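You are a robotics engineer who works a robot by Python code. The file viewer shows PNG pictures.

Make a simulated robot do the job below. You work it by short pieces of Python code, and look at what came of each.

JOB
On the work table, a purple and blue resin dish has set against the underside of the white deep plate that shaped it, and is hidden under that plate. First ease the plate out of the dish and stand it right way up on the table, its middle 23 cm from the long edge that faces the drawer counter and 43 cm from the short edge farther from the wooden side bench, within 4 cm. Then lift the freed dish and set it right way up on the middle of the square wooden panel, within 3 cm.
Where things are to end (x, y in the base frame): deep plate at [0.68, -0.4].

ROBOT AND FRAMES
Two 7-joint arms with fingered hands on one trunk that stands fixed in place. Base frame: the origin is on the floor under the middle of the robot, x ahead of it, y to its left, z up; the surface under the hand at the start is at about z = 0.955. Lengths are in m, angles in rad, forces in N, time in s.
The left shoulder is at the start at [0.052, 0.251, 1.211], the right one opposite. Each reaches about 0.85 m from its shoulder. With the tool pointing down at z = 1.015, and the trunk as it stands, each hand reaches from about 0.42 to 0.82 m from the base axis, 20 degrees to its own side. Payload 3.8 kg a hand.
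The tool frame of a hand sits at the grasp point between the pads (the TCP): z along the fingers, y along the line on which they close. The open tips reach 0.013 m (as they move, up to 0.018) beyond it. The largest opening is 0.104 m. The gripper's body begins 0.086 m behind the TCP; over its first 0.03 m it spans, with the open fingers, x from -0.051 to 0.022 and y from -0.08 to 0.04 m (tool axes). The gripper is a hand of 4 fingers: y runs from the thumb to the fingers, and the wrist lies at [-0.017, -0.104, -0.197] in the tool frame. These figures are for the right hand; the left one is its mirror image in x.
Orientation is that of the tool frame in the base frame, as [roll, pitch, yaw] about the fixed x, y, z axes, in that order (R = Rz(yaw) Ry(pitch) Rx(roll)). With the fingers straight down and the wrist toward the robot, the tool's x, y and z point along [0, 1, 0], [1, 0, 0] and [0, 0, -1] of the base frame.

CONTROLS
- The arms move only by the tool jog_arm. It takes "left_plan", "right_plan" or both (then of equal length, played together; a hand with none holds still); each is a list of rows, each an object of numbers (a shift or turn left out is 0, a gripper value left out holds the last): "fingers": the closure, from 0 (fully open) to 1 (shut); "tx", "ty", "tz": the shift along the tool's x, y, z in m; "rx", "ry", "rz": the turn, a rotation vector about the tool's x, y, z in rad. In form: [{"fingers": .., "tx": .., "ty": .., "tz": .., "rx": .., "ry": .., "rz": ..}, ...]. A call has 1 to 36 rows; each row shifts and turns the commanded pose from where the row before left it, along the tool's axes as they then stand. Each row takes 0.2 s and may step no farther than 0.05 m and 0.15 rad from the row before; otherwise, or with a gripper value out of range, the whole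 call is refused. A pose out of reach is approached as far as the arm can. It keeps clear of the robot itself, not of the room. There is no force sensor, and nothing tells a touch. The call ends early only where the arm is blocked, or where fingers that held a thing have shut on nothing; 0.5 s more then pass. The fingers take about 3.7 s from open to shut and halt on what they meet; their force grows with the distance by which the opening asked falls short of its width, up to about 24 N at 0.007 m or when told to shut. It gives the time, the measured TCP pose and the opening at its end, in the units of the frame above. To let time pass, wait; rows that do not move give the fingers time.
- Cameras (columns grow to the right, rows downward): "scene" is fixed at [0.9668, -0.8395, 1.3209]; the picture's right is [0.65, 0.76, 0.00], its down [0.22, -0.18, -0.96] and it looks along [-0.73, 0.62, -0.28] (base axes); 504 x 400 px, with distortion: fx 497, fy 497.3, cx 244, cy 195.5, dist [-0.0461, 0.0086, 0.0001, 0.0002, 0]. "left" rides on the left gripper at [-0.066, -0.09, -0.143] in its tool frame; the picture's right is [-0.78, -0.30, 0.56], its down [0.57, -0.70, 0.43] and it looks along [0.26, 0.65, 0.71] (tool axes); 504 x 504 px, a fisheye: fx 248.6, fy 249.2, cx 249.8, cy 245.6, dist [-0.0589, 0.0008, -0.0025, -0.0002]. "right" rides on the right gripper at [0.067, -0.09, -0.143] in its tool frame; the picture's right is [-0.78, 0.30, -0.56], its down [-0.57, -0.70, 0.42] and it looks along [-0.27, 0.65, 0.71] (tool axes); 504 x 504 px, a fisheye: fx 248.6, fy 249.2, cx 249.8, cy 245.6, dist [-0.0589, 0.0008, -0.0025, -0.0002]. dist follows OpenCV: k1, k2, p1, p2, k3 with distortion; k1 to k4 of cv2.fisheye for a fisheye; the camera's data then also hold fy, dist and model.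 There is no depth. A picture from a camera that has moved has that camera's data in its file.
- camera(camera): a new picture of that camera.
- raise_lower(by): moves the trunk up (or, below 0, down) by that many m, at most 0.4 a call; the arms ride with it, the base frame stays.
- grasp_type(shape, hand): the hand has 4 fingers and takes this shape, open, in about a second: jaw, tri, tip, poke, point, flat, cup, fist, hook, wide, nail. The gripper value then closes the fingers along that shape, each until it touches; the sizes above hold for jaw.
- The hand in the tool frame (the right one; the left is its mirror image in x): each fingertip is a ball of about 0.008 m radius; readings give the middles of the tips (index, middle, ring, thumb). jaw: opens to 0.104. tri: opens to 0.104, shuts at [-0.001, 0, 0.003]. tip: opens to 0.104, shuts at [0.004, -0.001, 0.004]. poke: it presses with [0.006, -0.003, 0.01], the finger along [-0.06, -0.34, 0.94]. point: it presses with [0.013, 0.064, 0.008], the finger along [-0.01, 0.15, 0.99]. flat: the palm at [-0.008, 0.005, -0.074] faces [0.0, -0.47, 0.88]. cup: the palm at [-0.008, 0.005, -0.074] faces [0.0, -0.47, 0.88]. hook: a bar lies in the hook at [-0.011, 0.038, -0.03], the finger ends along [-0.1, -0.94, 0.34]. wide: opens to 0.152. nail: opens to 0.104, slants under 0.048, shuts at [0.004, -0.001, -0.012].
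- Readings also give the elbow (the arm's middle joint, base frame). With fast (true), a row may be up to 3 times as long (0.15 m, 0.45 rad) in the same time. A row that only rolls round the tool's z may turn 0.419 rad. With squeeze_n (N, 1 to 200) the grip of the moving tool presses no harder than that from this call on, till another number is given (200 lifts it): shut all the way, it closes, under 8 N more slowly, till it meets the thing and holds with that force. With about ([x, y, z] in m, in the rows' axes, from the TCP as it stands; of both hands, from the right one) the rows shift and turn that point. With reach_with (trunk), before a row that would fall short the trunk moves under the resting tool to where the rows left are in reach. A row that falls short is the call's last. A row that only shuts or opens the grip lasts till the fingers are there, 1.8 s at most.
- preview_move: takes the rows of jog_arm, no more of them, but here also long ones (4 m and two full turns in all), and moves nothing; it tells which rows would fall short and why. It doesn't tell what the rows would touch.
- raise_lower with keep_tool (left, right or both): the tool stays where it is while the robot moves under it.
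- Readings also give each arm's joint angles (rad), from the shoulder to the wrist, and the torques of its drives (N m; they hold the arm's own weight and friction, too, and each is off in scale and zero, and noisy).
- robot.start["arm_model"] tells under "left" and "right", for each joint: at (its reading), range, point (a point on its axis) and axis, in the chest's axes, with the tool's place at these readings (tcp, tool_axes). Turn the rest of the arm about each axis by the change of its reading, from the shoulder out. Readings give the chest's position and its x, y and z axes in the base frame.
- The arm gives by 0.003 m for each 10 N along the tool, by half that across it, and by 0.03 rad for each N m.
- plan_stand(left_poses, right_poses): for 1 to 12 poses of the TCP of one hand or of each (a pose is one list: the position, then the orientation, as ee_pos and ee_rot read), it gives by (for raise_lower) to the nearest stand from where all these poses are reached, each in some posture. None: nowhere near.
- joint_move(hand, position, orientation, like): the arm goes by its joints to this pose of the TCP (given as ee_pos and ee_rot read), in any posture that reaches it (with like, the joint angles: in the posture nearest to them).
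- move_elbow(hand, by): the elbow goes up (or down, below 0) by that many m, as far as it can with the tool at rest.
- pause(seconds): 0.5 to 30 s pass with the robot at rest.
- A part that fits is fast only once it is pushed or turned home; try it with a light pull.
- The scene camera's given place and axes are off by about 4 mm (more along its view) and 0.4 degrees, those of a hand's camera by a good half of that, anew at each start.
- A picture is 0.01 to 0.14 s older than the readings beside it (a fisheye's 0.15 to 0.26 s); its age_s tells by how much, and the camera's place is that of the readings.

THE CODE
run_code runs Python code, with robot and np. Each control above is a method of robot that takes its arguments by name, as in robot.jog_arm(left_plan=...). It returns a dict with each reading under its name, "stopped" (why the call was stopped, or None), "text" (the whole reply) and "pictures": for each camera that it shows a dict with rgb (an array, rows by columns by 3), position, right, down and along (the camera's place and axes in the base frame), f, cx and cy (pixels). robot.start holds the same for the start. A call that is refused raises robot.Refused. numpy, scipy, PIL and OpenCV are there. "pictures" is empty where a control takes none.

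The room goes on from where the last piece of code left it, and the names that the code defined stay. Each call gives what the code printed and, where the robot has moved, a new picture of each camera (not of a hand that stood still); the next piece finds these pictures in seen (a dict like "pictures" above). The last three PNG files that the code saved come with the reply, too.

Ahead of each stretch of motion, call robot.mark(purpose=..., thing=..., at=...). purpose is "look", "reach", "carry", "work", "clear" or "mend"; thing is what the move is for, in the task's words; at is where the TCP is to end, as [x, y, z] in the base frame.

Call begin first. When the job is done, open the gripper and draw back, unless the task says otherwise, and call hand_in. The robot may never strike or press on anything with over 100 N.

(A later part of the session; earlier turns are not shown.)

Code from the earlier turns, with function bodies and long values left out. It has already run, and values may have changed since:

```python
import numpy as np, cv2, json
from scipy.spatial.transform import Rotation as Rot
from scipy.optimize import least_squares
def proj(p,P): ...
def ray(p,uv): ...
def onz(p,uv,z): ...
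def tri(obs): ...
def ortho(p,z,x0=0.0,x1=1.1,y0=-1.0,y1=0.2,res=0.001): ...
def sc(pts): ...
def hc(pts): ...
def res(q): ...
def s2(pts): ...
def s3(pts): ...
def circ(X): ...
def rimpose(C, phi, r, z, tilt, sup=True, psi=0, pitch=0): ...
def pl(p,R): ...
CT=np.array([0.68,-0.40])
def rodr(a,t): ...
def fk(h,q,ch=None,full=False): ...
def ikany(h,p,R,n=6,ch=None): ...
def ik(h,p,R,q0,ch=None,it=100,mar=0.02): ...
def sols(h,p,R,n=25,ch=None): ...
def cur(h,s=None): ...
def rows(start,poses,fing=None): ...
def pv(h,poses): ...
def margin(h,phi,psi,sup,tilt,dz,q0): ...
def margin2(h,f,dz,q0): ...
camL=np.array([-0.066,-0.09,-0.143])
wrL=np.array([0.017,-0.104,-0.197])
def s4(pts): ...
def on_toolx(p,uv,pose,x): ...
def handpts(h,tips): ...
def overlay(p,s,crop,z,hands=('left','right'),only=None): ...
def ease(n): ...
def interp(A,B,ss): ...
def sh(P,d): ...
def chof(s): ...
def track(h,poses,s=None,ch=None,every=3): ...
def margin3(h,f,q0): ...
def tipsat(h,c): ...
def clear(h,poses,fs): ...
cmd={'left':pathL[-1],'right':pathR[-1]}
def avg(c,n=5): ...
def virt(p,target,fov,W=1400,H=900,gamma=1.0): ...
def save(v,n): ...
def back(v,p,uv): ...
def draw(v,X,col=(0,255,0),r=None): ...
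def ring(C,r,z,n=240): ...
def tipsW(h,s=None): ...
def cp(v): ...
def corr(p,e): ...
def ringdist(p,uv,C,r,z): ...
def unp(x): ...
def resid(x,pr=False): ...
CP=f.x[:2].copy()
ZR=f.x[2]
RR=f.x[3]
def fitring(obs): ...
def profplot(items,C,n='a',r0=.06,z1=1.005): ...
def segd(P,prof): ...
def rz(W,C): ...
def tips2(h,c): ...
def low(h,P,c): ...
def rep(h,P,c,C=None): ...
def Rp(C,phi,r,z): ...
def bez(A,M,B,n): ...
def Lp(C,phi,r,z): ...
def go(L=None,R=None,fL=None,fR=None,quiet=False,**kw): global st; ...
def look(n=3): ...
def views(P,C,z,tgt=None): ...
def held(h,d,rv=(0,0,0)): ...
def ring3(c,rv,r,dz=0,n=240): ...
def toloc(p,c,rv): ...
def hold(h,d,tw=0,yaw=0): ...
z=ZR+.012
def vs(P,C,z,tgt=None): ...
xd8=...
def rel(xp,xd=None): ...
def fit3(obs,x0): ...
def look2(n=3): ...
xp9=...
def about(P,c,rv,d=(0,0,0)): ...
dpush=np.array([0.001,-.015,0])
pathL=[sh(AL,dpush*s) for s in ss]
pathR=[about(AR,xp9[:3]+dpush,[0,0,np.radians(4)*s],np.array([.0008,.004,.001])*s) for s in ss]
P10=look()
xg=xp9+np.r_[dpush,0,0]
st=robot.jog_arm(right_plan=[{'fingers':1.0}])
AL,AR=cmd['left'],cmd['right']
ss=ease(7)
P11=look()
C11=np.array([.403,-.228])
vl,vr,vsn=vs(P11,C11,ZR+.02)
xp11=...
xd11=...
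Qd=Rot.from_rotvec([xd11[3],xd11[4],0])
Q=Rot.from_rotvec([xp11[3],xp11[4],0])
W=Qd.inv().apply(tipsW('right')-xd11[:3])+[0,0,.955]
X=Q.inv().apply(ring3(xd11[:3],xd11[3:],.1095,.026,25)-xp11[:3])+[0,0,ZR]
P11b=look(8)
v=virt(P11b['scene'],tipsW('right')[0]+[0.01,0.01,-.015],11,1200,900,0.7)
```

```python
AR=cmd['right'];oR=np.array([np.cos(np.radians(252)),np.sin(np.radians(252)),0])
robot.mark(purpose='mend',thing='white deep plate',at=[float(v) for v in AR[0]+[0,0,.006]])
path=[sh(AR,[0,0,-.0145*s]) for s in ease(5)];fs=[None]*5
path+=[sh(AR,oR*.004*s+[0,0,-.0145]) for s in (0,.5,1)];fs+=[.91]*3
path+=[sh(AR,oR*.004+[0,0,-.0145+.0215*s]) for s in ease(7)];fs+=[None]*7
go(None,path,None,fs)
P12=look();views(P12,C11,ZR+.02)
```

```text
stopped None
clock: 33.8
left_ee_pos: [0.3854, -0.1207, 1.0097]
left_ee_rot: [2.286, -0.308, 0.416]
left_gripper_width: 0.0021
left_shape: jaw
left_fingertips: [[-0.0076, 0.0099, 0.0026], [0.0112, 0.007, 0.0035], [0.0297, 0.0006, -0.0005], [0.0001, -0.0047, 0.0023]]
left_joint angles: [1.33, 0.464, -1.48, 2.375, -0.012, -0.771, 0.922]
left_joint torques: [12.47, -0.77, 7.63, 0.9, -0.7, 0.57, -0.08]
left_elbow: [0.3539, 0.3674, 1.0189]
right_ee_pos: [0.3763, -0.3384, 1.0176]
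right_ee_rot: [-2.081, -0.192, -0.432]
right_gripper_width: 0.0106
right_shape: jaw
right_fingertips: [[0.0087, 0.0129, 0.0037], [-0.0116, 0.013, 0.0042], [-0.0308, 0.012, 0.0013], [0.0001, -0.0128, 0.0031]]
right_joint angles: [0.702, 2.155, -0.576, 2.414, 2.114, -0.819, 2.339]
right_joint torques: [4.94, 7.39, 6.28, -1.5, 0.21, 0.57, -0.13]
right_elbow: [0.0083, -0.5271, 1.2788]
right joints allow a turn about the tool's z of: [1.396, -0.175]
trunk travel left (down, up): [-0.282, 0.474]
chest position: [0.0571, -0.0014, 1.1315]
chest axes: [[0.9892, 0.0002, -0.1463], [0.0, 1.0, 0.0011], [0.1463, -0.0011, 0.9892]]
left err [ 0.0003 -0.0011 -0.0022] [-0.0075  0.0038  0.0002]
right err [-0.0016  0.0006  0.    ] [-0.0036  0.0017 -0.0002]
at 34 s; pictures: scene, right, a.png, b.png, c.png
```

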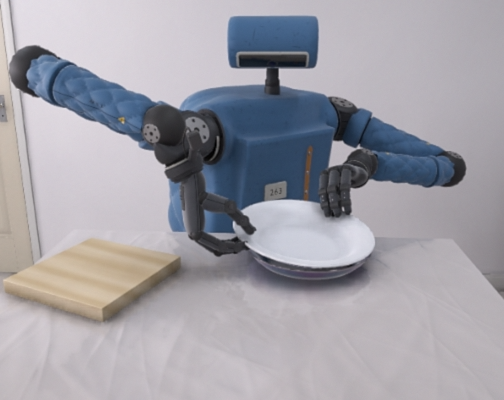

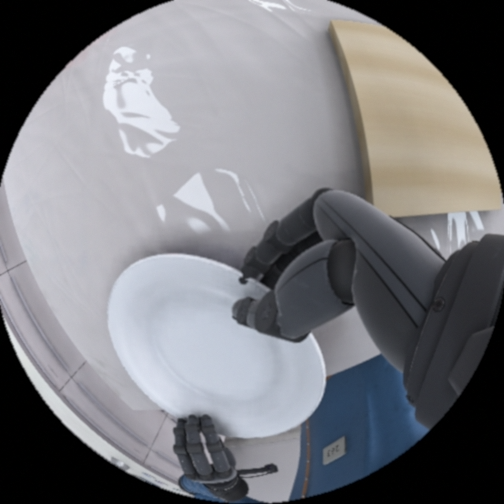

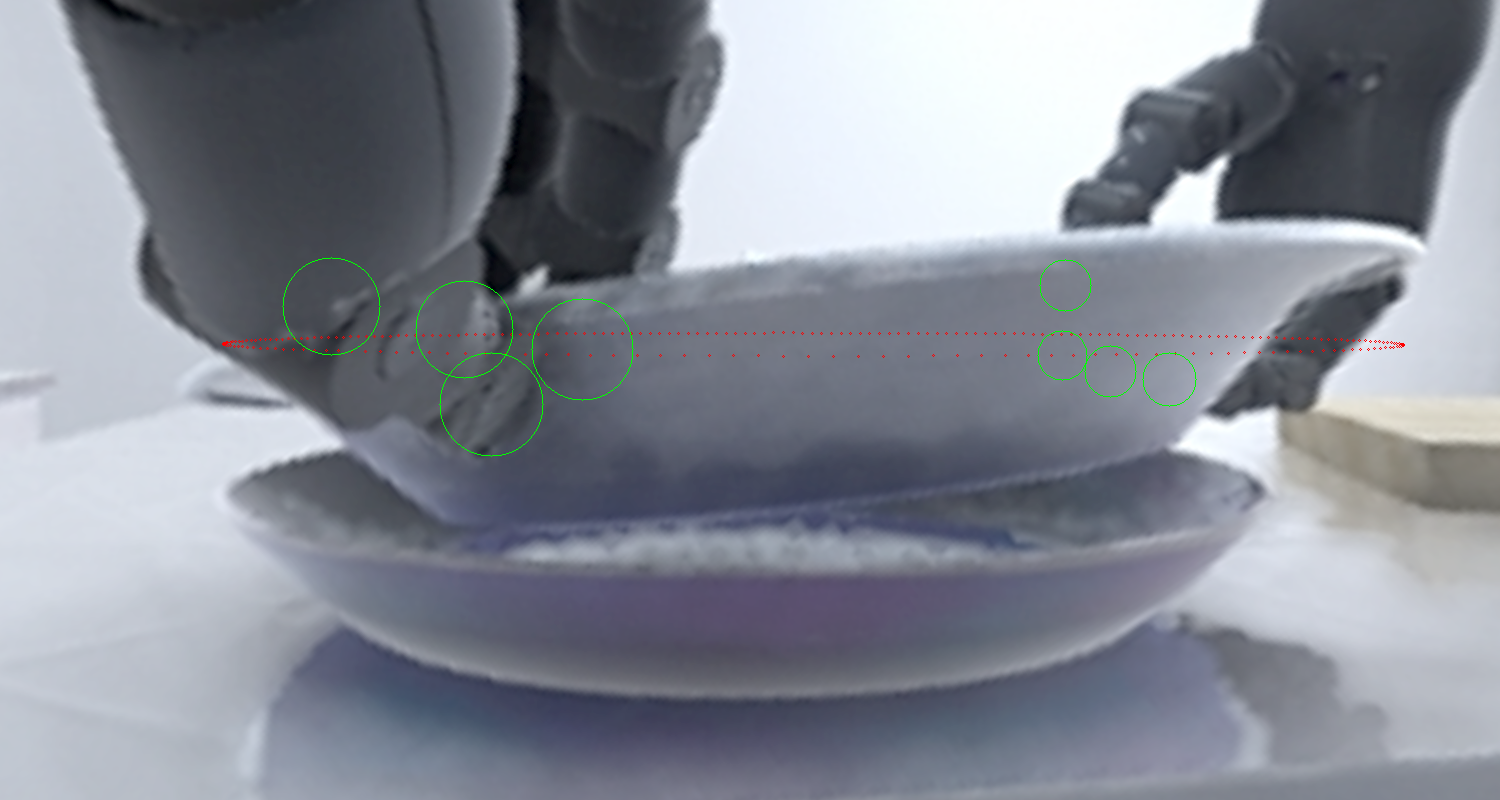

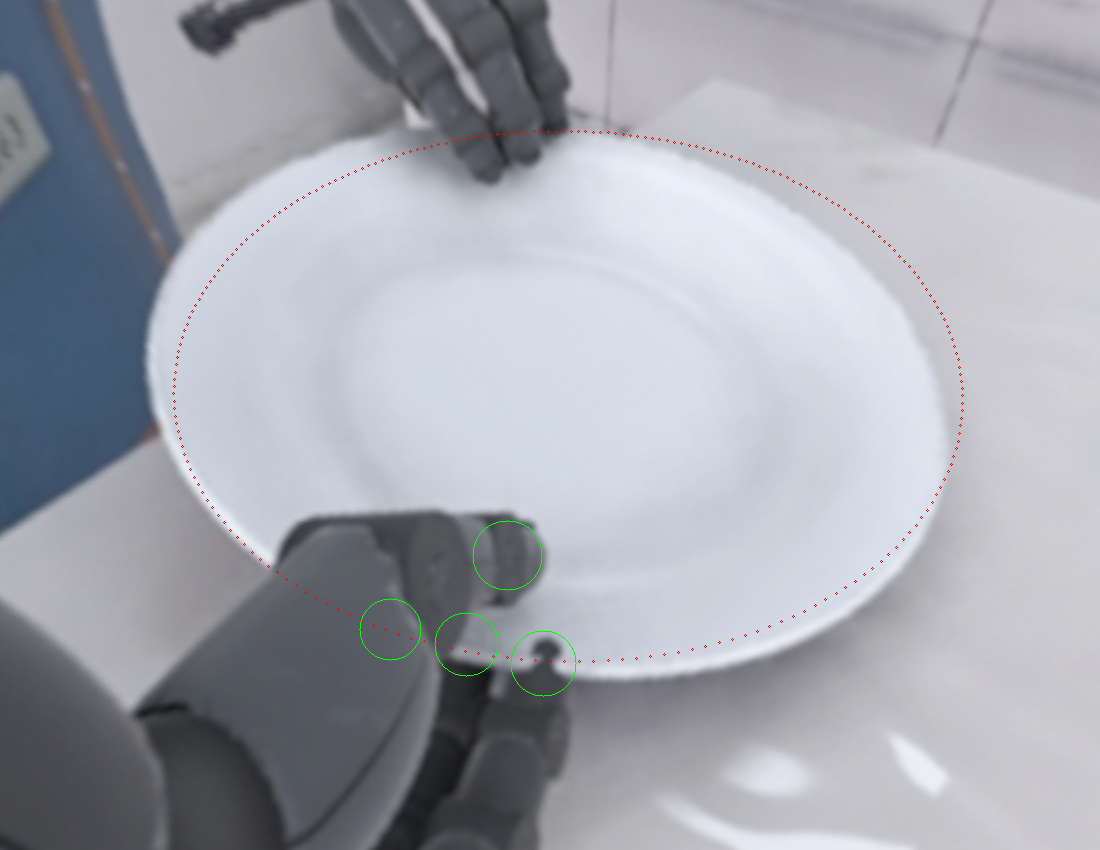

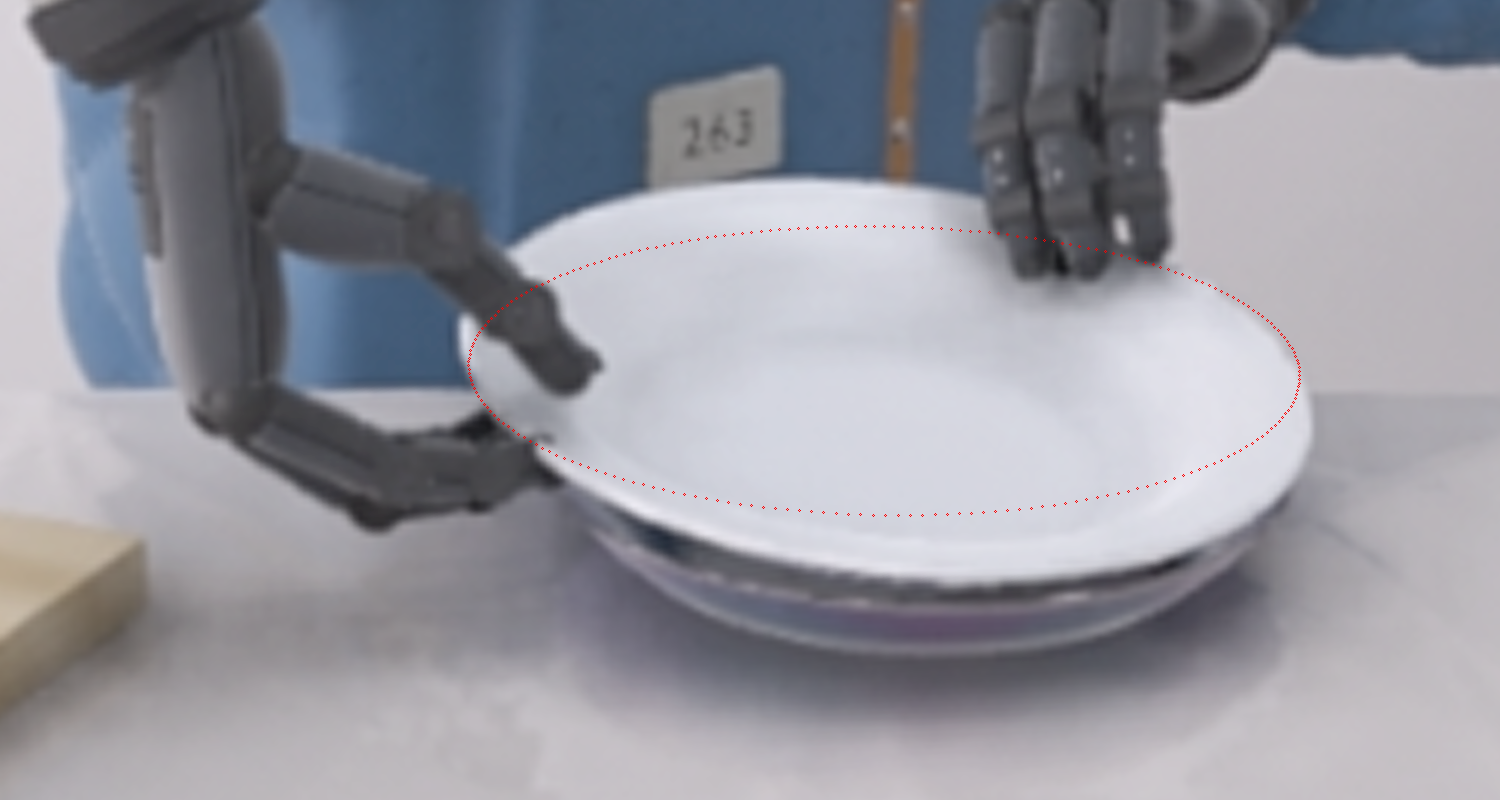

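```python
AR=cmd['right']
go(None,[sh(AR,-oR*.004*s) for s in (.3,.7,1)],quiet=True)
st=robot.jog_arm(right_plan=[{'fingers':1.0}]);print(st['stopped'],st['right_gripper_width'],st['right_fingertips'],st['left_fingertips'])
tf=st['right_fingertips']
if tf[0][1]-tf[3][1]>0.011:
    robot.mark(purpose='carry',thing='white deep plate',at=[0.665,-0.51,0.987])
    AL,AR=cmd['left'],cmd['right'];ss=ease(7)
    pr_=AR[0]+AR[1]@[0.003,0,0.003];pl_=AL[0]+AL[1]@[-.003,.003,.002];ax=(pl_-pr_)*[1,1,0];ax/=np.linalg.norm(ax)
    go([sh(AL,[0,0,.03*s]) for s in ss],[about(AR,pr_,-ax*np.radians(3)*s,[0,0,.024*s]) for s in ss])
P13=look();views(P13,C11,ZR+.05,[0.38,-0.26,1.02])
```

```text
stopped None
left err [ 0.0003 -0.001  -0.0021] [-0.0075  0.0038  0.0002]
right err [-0.0008  0.0015 -0.0001] [-0.0036  0.0017 -0.0002]
None 0.0023 [[0.0078, 0.0109, 0.0024], [-0.0113, 0.0068, 0.0032], [-0.0302, 0.0047, 0.0008], [0.0002, -0.006, 0.0017]] [[-0.0076, 0.0099, 0.0026], [0.0117, 0.0065, 0.0023], [0.0295, 0.0015, -0.0018], [0.0001, -0.0047, 0.0023]]
stopped None
clock: 37.5
left_ee_pos: [0.3853, -0.1205, 1.0406]
left_ee_rot: [2.289, -0.311, 0.417]
left_gripper_width: 0.0023
left_shape: jaw
left_fingertips: [[-0.0076, 0.0099, 0.0026], [0.0113, 0.0064, 0.0035], [0.0304, 0.002, -0.0026], [0.0001, -0.0047, 0.0023]]
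left_joint angles: [1.414, 0.449, -1.44, 2.393, 0.094, -0.813, 0.92]
left_joint torques: [13.03, -0.65, 8.58, 0.7, -0.64, 0.51, 0.07]
left_elbow: [0.3615, 0.3668, 1.0445]
right_ee_pos: [0.3775, -0.3351, 1.0416]
right_ee_rot: [-2.057, -0.24, -0.438]
right_gripper_width: 0.0024
right_shape: jaw
right_fingertips: [[0.0078, 0.0109, 0.0024], [-0.0113, 0.0068, 0.0032], [-0.0302, 0.0047, 0.0008], [-0.0007, -0.0057, 0.0009]]
right_joint angles: [0.764, 2.18, -0.559, 2.426, 2.149, -0.826, 2.332]
right_joint torques: [4.92, 7.61, 5.59, -1.94, 0.08, 0.6, -0.11]
right_elbow: [-0.0049, -0.5217, 1.2836]
left joints allow a turn about the tool's z of: [3.142, -0.175]
right joints allow a turn about the tool's z of: [1.396, -0.175]
trunk travel left (down, up): [-0.282, 0.474]
chest position: [0.0571, -0.0015, 1.1315]
chest axes: [[0.9892, 0.0002, -0.1463], [0.0, 1.0, 0.0012], [0.1463, -0.0012, 0.9892]]
left err [ 0.0002 -0.0009 -0.0013] [-0.0037  0.0022  0.0021]
right err [-0.0016  0.0001  0.0002] [-0.0024  0.0007 -0.0012]
at 38 s; pictures: scene, right, left, a.png, b.png, c.png
```

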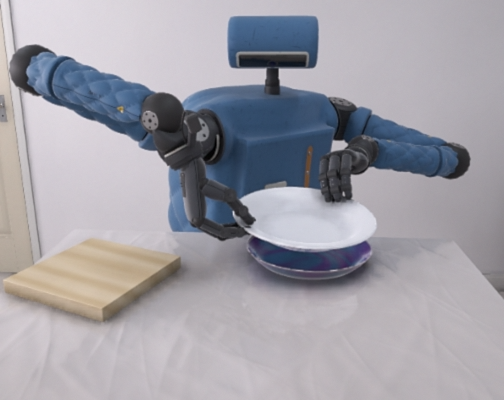

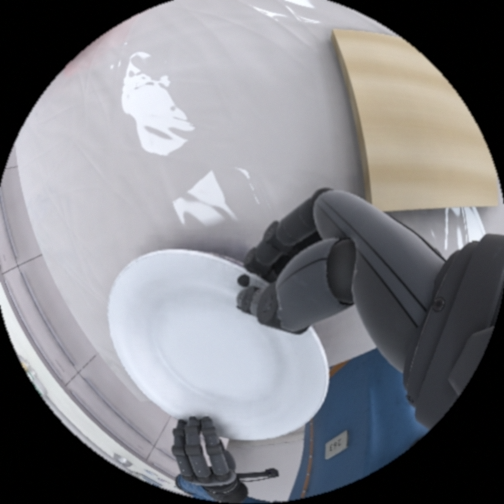

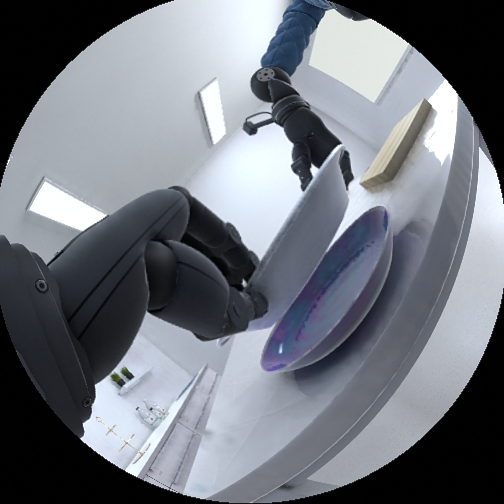

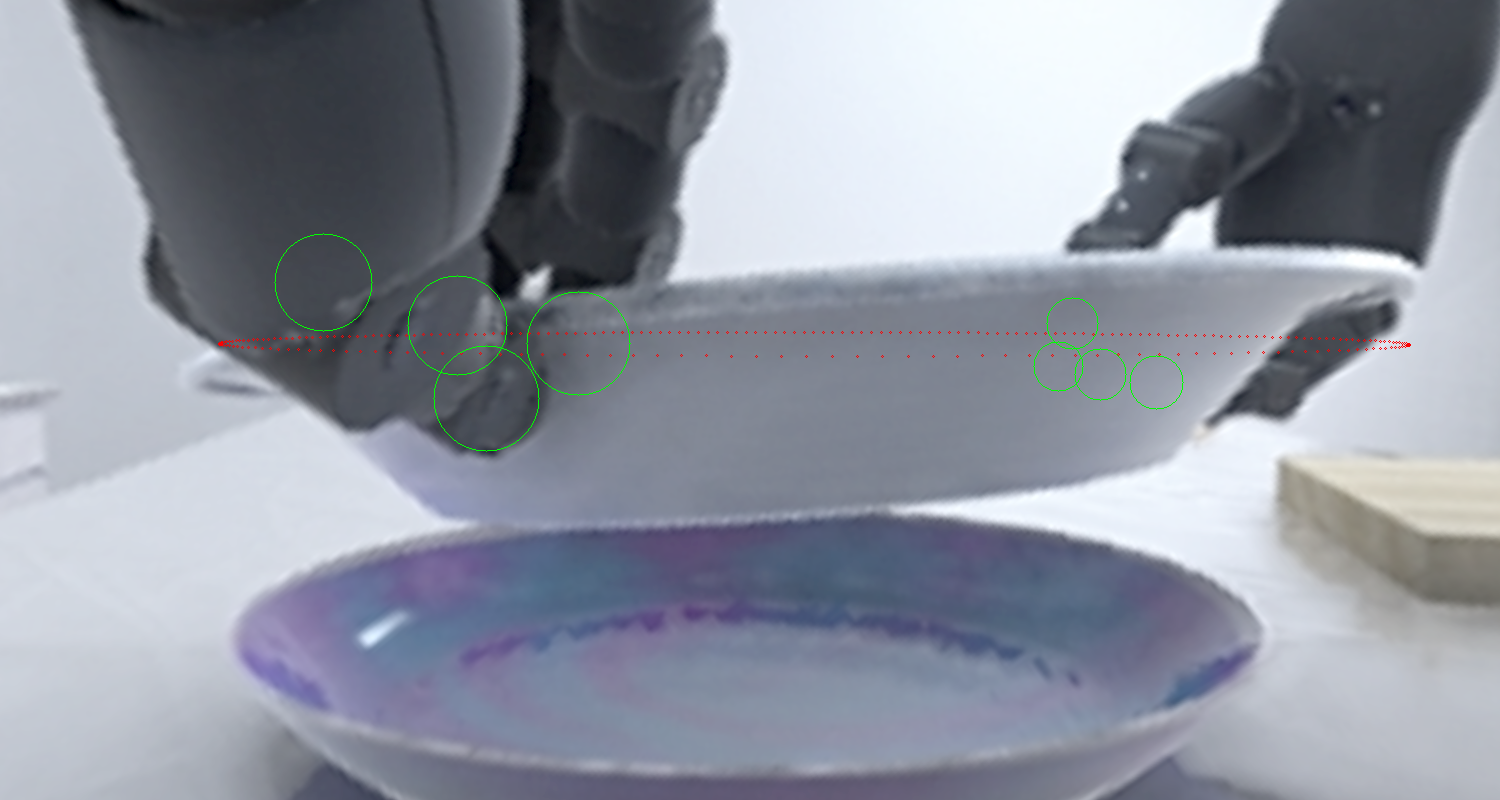

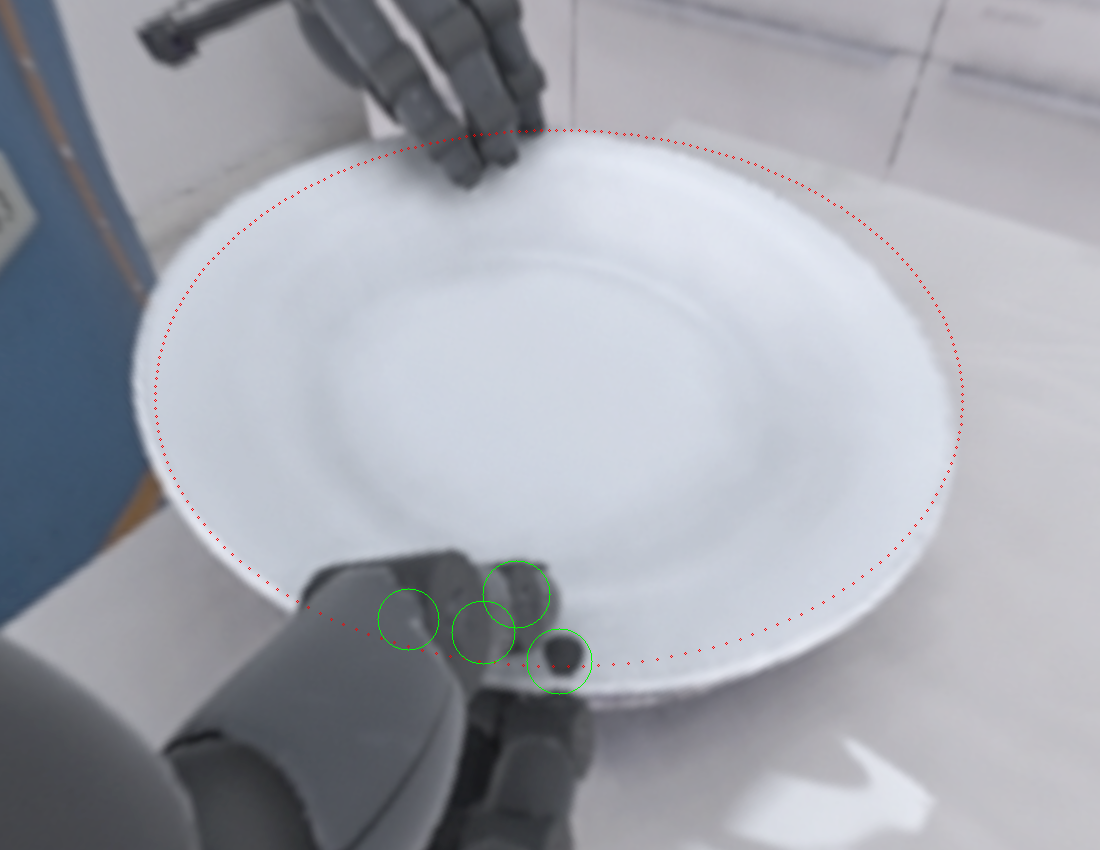

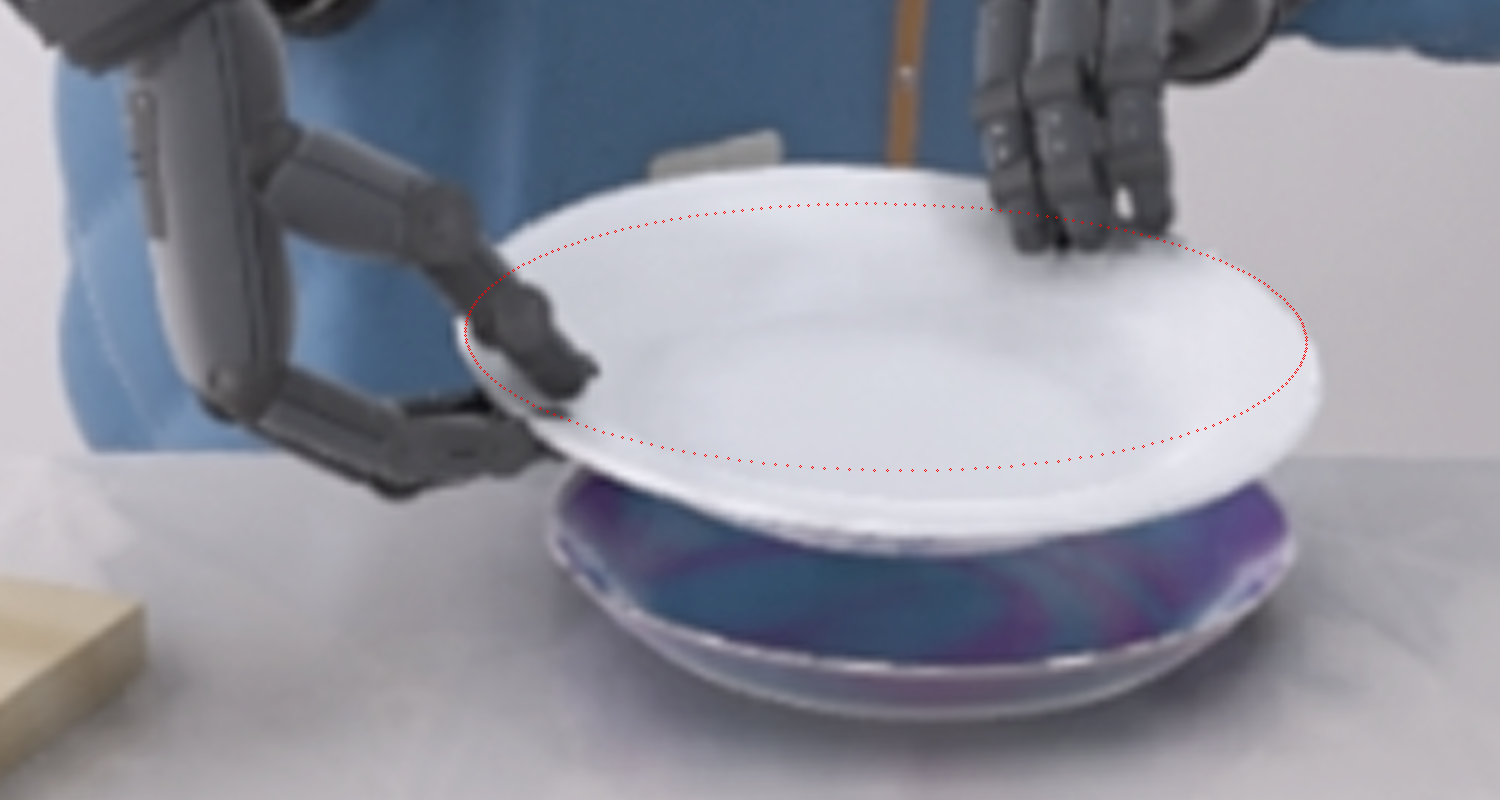

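```python
vl,vr,vsn=vs(P13,C11,ZR+.05,[0.38,-0.26,1.02])
xp13=fit3([(vr,[(131,380),(160,282),(250,192),(360,141),(620,132),(740,172),(860,253),(935,355),(953,445),(915,570),(780,668),(620,699),(230,566),(160,487)],RR,0,.0035),
(vsn,[(540,219),(660,180),(830,163),(950,171),(1220,252),(1290,310),(1322,385),(1280,462),(1150,519),(980,535),(800,521),(640,484),(454,325)],RR,0,.0035),
(vl,[(700,279),(900,259),(1150,249)],RR,0,.0035,-1)],xp11+[0,0,.03,0,0])
rel(xp13)
dob=[(vl,[(230,645),(262,592),(350,548),(440,525),(950,515),(1100,540),(1210,582),(1268,635)]),(vsn,[(547,520),(560,485),(1298,540),(1287,505)])]
dob2=[(vl,[(400,747),(550,768),(750,777),(950,767),(1100,743)]),(vsn,[(680,640),(800,664),(950,674),(1080,664),(1200,628)])]
def F(x): return np.concatenate([ringdist(p,uv,x[:2],x[3],x[2])-.0018 for p,uv in dob]+[ringdist(p,uv,x[:2],x[3],x[2])-.001 for p,uv in dob2])
g=least_squares(F,[.41,-.22,.98,.108],lambda x:np.stack([(F(x+e*3e-4)-F(x-e*3e-4))/6e-4 for e in np.eye(4)],1));print('dish',g.x,(g.fun*1000).round(1));CD=g.x[:2].copy()
H={h:cmd[h] for h in cmd};c13=xp13[:3].copy()
pv_={'right':H['right'][0]+H['right'][1]@[0.003,0.002,0.002],'left':H['left'][0]+H['left'][1]@[-.003,.003,.002]}
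ax=(pv_['left']-pv_['right'])*[1,1,0];ax/=np.linalg.norm(ax)
def carry(h,C,dz,tw=0,yaw=0):
    P=about(H[h],pv_[h],-ax*np.radians(tw));return about(P,c13,[0,0,np.radians(yaw)],np.r_[np.array(C)-c13[:2],dz])
for yaw in (0,2,4,6):
  for tw in (0,-4,-8,-12):
    P=carry('left',CT,-.052,tw,yaw);c=P[0]+P[1]@camL
    print(yaw,tw,'L',margin3('left',lambda C:carry('left',C,-.052,tw,yaw),[1.24,-.3,-1.57,.9,-.67,-.39,1.9]),'cam',c,np.hypot(*(c[:2]-CD)).round(3),'wr',P[0]+P[1]@wrL)
  print('  R',[margin3('right',lambda C:carry('right',C,-.04,tw,yaw),[1.33,1.07,-1.2,1.1,1.9,-1.2,1.95]) for tw in (0,-4,-8)],[round(low('right',carry('right',CT,-.052,tw,yaw),1),4) for tw in (0,-4,-8)])
pL,RL=cur('left');v=virt(P13['right'],pL+RL@[-.04,-.09,-.15],20,1100,800,0.7)
for r_ in (.01,.02):draw(v,pL+RL@camL,r=r_)
save(v,'a')
```

```text
[ 0.4044 -0.2288  1.0402  0.0291  0.1083] tilt [1.6695 6.2073] [ 0.9 -0.8 -2.1 -1.2  0.6  0.1 -1.1 -1.2 -1.3  0.7  1.2  0.9  0.3  1.4 -0.4 -0.1  1.   1.2  1.3  0.6  1.4  1.6  0.7 -1.  -1.7 -1.1 -0.  -0.4  0.3  0.2]
left plate frame r [0.0998 0.1064 0.1206 0.1113] z [0.991  0.9952 1.0027 0.9833] phi [104.  94.  88.  99.]
right plate frame r [0.115  0.1086 0.1091 0.1059] z [0.9869 0.9835 0.9798 0.9986] phi [261. 252. 242. 255.]
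dish [ 0.4145 -0.2232  0.9837  0.1096] [-0.   0.2  1.5  2.1  0.7  0.4 -0.7  0.6 -0.8 -0.9 -0.5 -1.1  0.9  0.4  0.2  0.3  0.6  1.4  0.3  0.2  0.3 -0.9]
0 0 L 10 cam [ 0.5286 -0.1667  0.9949] 0.127 wr [ 0.5737 -0.0924  1.0445]
0 -4 L 5 cam [ 0.5292 -0.1667  1.0041] 0.128 wr [ 0.5777 -0.0924  1.0504]
0 -8 L 5 cam [ 0.5305 -0.1667  1.0131] 0.129 wr [ 0.5821 -0.0925  1.056 ]
0 -12 L 0 cam [ 0.5325 -0.1667  1.0221] 0.131 wr [ 0.5869 -0.0925  1.0613]
  R [40, 25, 15] [np.float64(0.9638), np.float64(0.9659), np.float64(0.9676)]
2 0 L 15 cam [ 0.5205 -0.1721  0.9949] 0.118 wr [ 0.563  -0.0963  1.0445]
2 -4 L 10 cam [ 0.5212 -0.1721  1.0041] 0.118 wr [ 0.567  -0.0962  1.0504]
2 -8 L 10 cam [ 0.5225 -0.172   1.0131] 0.12 wr [ 0.5714 -0.0961  1.056 ]
2 -12 L 5 cam [ 0.5244 -0.172   1.0221] 0.121 wr [ 0.5762 -0.0959  1.0613]
  R [30, 20, 10] [np.float64(0.9638), np.float64(0.9659), np.float64(0.9676)]
4 0 L 15 cam [ 0.5127 -0.1778  0.9949] 0.108 wr [ 0.5525 -0.1006  1.0445]
4 -4 L 15 cam [ 0.5133 -0.1778  1.0041] 0.109 wr [ 0.5565 -0.1003  1.0504]
4 -8 L 15 cam [ 0.5146 -0.1777  1.0131] 0.11 wr [ 0.5609 -0.1     1.056 ]
4 -12 L 10 cam [ 0.5166 -0.1775  1.0221] 0.112 wr [ 0.5657 -0.0997  1.0613]
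  R [20, 10, 0] [np.float64(0.9638), np.float64(0.9659), np.float64(0.9676)]
6 0 L 20 cam [ 0.505  -0.1838  0.9949] 0.099 wr [ 0.5421 -0.1052  1.0445]
6 -4 L 20 cam [ 0.5057 -0.1837  1.0041] 0.099 wr [ 0.5461 -0.1048  1.0504]
6 -8 L 15 cam [ 0.507  -0.1836  1.0131] 0.101 wr [ 0.5505 -0.1044  1.056 ]
6 -12 L 15 cam [ 0.5089 -0.1834  1.0221] 0.102 wr [ 0.5553 -0.1039  1.0613]
  R [15, 5, -10] [np.float64(0.9638), np.float64(0.9659), np.float64(0.9676)]
at 38 s; pictures: a.png
```

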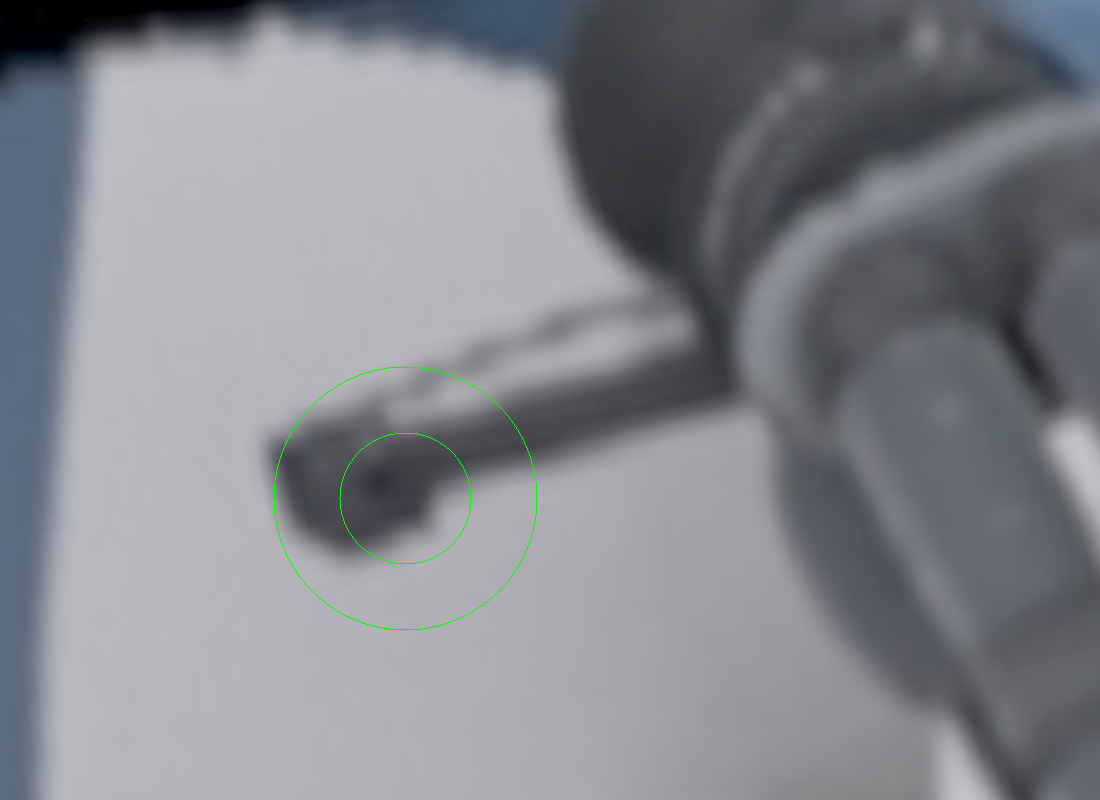

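```python
CTT=CT+np.array([-.003,.002]);n=24;ss=ease(n);tt=np.arange(1,n+1)/n
def sm(x): x=np.clip(x,0,1);return x*x*(3-2*x)
dzs=.008*sm(tt/.25)-.036*sm((tt-.6)/.4)
pathL=[carry('left',c13[:2]+(CTT-c13[:2])*s,d,0,2*s) for s,d in zip(ss,dzs)];pathR=[carry('right',c13[:2]+(CTT-c13[:2])*s,d,0,2*s) for s,d in zip(ss,dzs)]
for s,d,P in list(zip(ss,dzs,pathL))[12::2]: print(round(np.linalg.norm(c13[:2]+(CTT-c13[:2])*s-CD),3),round(.9975+d,4),P[0]+P[1]@camL)
endL=carry('left',CTT,-.054,-7,2);endR=carry('right',CTT,-.049,-5,2)
r=robot.preview_move(left_plan=rows(cmd['left'],pathL+[endL]),right_plan=rows(cmd['right'],pathR+[endR]));print(r['text'])
if 'every row is in reach' in r['text'] and 'fall short' not in r['text']:
    robot.mark(purpose='carry',thing='white deep plate',at=[float(v) for v in endR[0]])
    go(pathL,pathR)
    P14=look();views(P14,CTT,c13[2]-.028,[0.6,-0.35,1.0])
```

```text
0.173 1.0055 [ 0.3999 -0.0924  1.0549]
0.209 1.0051 [ 0.4293 -0.1118  1.0545]
0.244 0.999 [ 0.4587 -0.1313  1.0484]
0.278 0.9886 [ 0.4869 -0.1499  1.038 ]
0.302 0.9778 [ 0.5065 -0.1628  1.0273]
0.314 0.9706 [ 0.5163 -0.1693  1.02  ]
every row is in reach
left fingertips at the last pose, as now bent (base frame): [[0.651, -0.302, 0.991], [0.667, -0.292, 0.992], [0.681, -0.277, 0.995], [0.655, -0.288, 0.982]]
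right fingertips at the last pose, as now bent (base frame): [[0.663, -0.511, 0.984], [0.646, -0.501, 0.984], [0.628, -0.495, 0.985], [0.656, -0.502, 0.998]]
stopped None
clock: 42.8
left_ee_pos: [0.6563, -0.2911, 1.0126]
left_ee_rot: [2.288, -0.313, 0.449]
left_gripper_width: 0.0023
left_shape: jaw
left_fingertips: [[-0.0076, 0.0099, 0.0026], [0.0113, 0.0064, 0.0035], [0.0283, -0.0001, -0.0016], [0.0001, -0.0047, 0.0023]]
left_joint angles: [1.621, -0.25, -1.644, 0.764, 0.367, 0.089, 0.855]
left_joint torques: [19.09, 0.18, 7.64, -1.14, 0.06, 0.31, -0.07]
left_elbow: [0.3776, 0.1401, 1.1013]
right_ee_pos: [0.656, -0.5044, 1.0146]
right_ee_rot: [-2.056, -0.241, -0.404]
right_gripper_width: 0.0018
right_shape: jaw
right_fingertips: [[0.0078, 0.0109, 0.0024], [-0.0115, 0.0067, 0.0034], [-0.0302, 0.0047, 0.0008], [-0.0005, -0.0045, 0.0026]]
right_joint angles: [-0.888, 2.22, 0.642, 0.86, 2.564, -1.166, 1.55]
right_joint torques: [22.17, 4.72, 4.64, -2.93, 0.09, 0.8, -0.03]
right_elbow: [0.2656, -0.4949, 1.2165]
left joints allow a turn about the tool's z of: [0.349, -1.222]
right joints allow a turn about the tool's z of: [0.175, -1.222]
trunk travel left (down, up): [-0.282, 0.474]
chest position: [0.0584, -0.0024, 1.133]
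chest axes: [[0.9892, 0.0003, -0.1466], [0.0, 1.0, 0.0022], [0.1466, -0.0022, 0.9892]]
left err [ 0.0024 -0.0016 -0.0013] [-0.0037 -0.0001 -0.0011]
right err [0.0005 0.0009 0.0012] [-0.002  -0.0007 -0.0019]
at 43 s; pictures: scene, right, left, a.png, b.png, c.png
```

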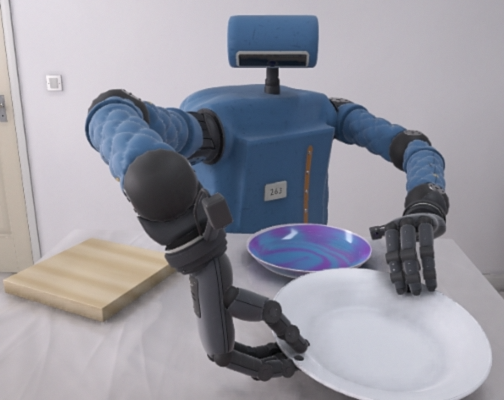

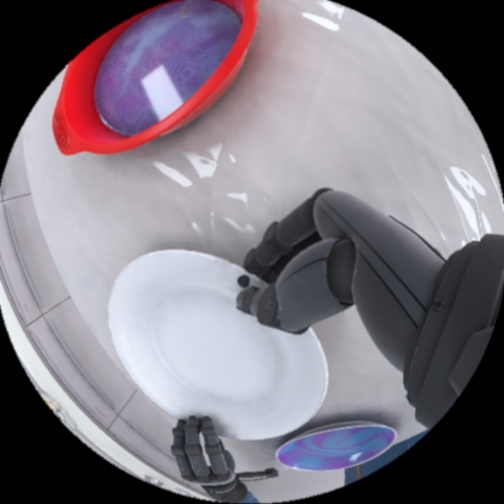

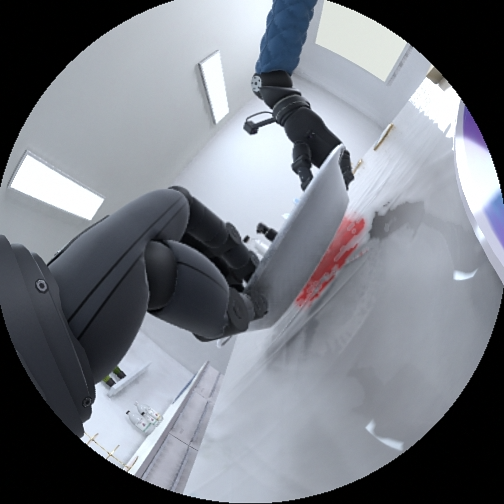

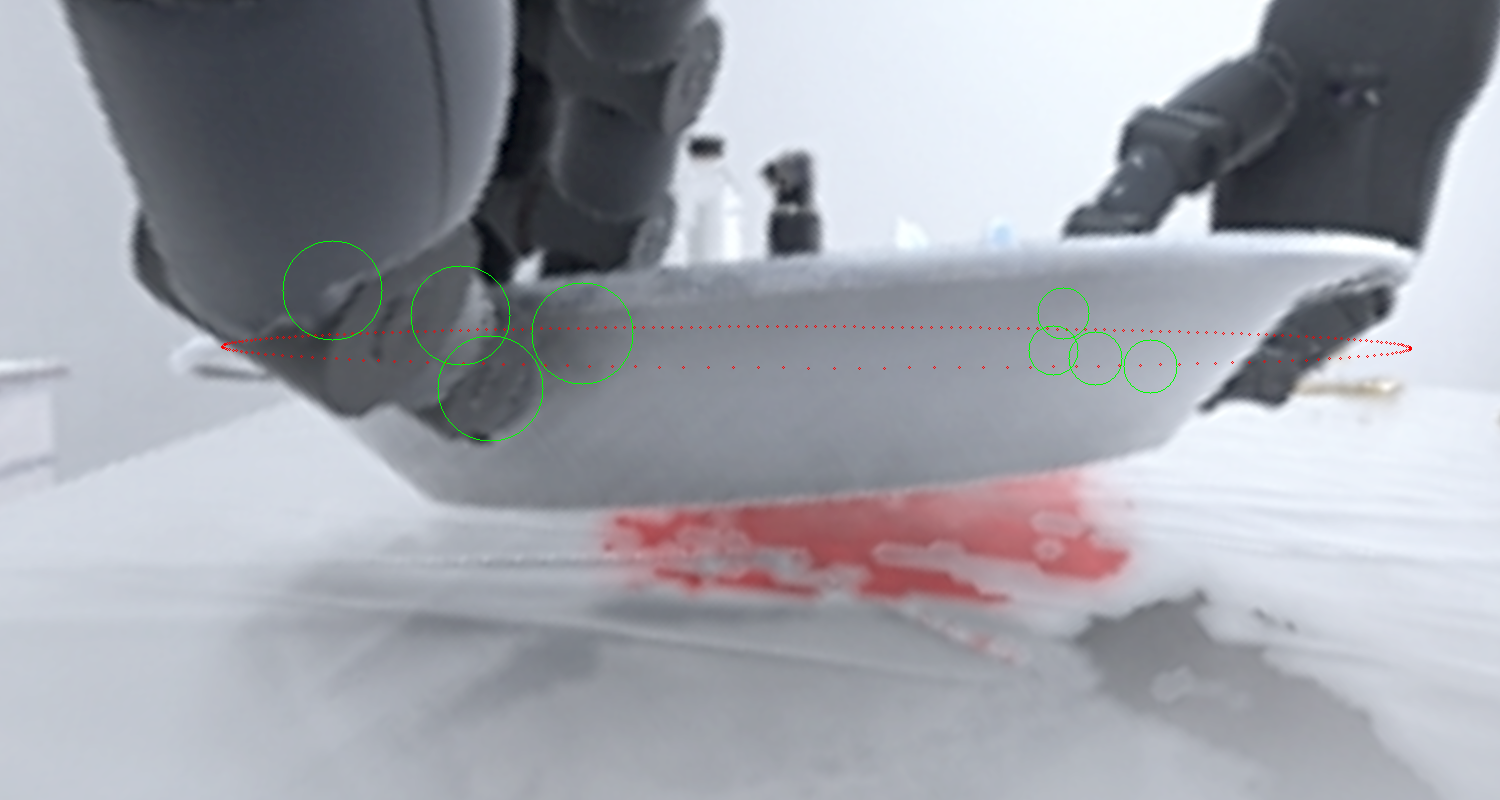

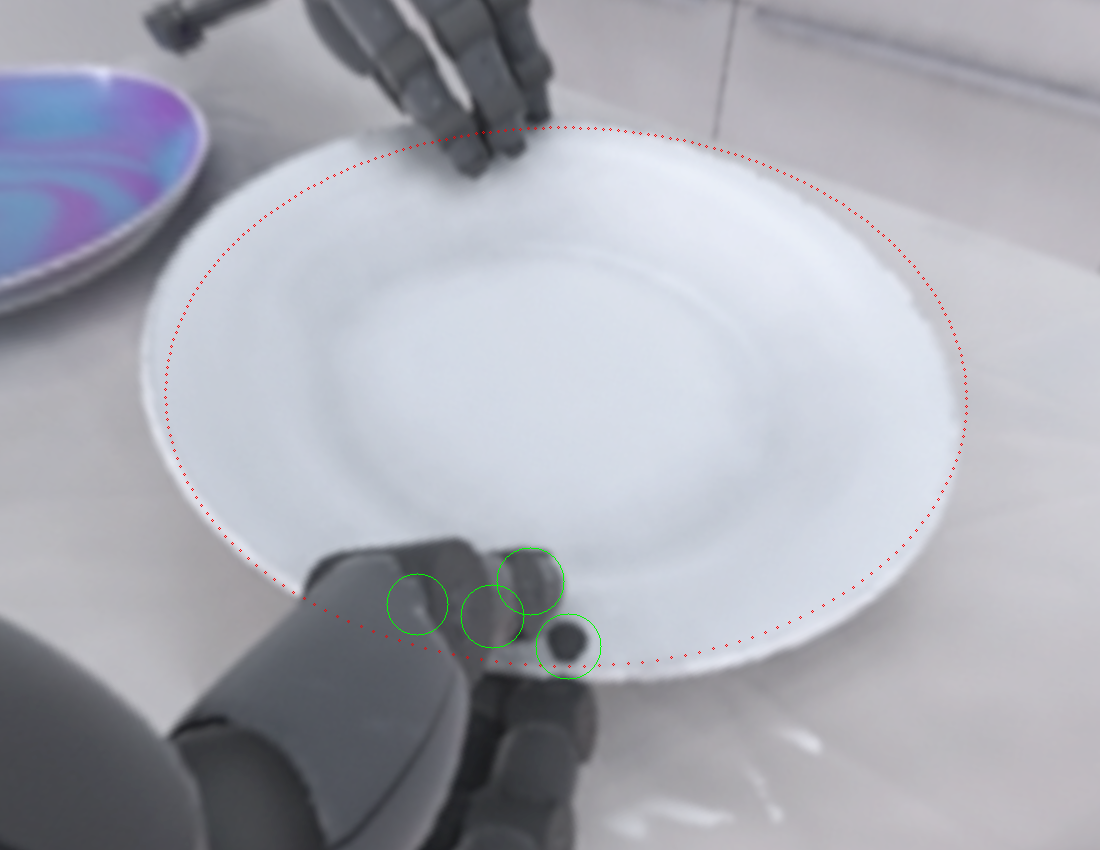

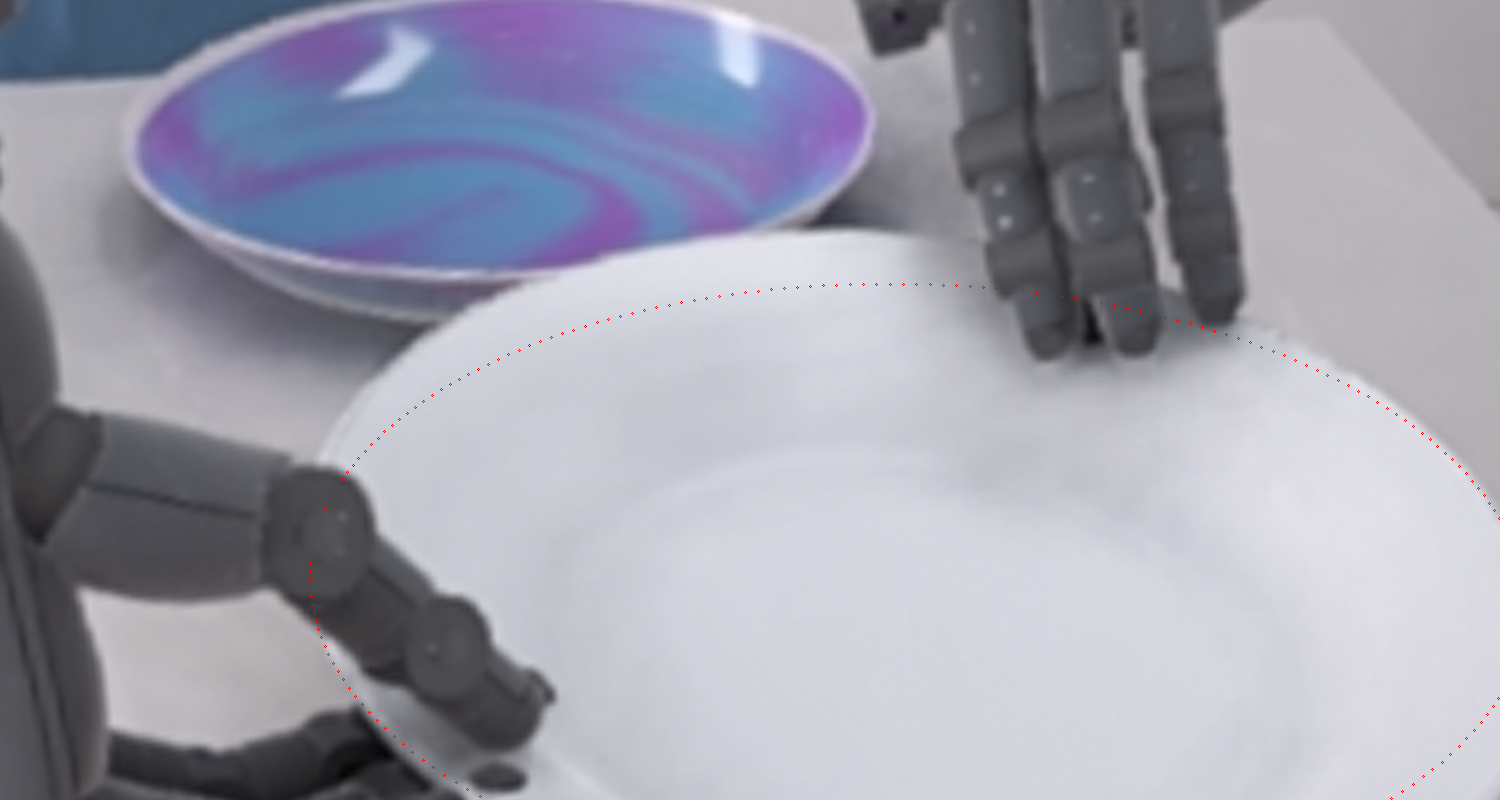

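```python
ss=ease(10)
pathL=[carry('left',CTT,-.028-.0275*s,-7*s*s,2) for s in ss];pathR=[carry('right',CTT,-.028-.022*s,-5*s*s,2) for s in ss]
go(pathL,pathR)
P15=look()
def views2(P,C,z,r=RR):
    for v,nm in zip((virt(P['left'],[C[0],C[1]+.02,z-.013],65,1500,800,0.7),virt(P['right'],[C[0]-.01,C[1]-.05,z],70,1100,850,0.8),virt(P['scene'],[C[0]-.03,C[1]-.03,z+.02],44,1500,900,0.8)),'abc'):
        draw(v,ring(C,r,z),(255,0,0));draw(v,tipsW('right'),r=.007);save(v,nm)
views2(P15,CTT,.9895)
```

```text
stopped None
clock: 45.2
left_ee_pos: [0.6567, -0.29, 0.9888]
left_ee_rot: [2.327, -0.215, 0.442]
left_gripper_width: 0.0024
left_shape: jaw
left_fingertips: [[-0.0072, 0.0091, 0.0027], [0.0113, 0.0064, 0.0035], [0.0296, 0.0039, -0.0017], [-0.0004, -0.0053, 0.002]]
left_joint angles: [1.62, -0.291, -1.745, 0.663, 0.424, 0.155, 0.97]
left_joint torques: [16.58, 0.74, 4.36, -1.84, 0.39, -0.05, 0.39]
left_elbow: [0.3689, 0.1304, 1.0982]
right_ee_pos: [0.6573, -0.5049, 0.994]
right_ee_rot: [-2.088, -0.165, -0.399]
right_gripper_width: 0.0021
right_shape: jaw
right_fingertips: [[0.0084, 0.0087, 0.0032], [-0.0115, 0.0067, 0.0034], [-0.0302, 0.0035, 0.0], [-0.001, -0.0048, 0.0025]]
right_joint angles: [-0.983, 2.281, 0.653, 0.742, 2.601, -1.244, 1.538]
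right_joint torques: [22.1, 4.32, 3.34, -2.11, -0.05, 0.45, 0.0]
right_elbow: [0.2835, -0.4859, 1.2088]
left joints allow a turn about the tool's z of: [0.175, -1.222]
right joints allow a turn about the tool's z of: [0.175, -1.222]
trunk travel left (down, up): [-0.282, 0.474]
chest position: [0.0569, -0.0012, 1.1326]
chest axes: [[0.9893, 0.0003, -0.1459], [0.0, 1.0, 0.0017], [0.1459, -0.0017, 0.9893]]
left err [ 0.0028 -0.0004  0.0026] [-0.0081 -0.0176  0.0028]
right err [0.0016 0.0004 0.0023] [ 0.0013 -0.0057 -0.0033]
at 45 s; pictures: scene, right, left, a.png, b.png, c.png
```

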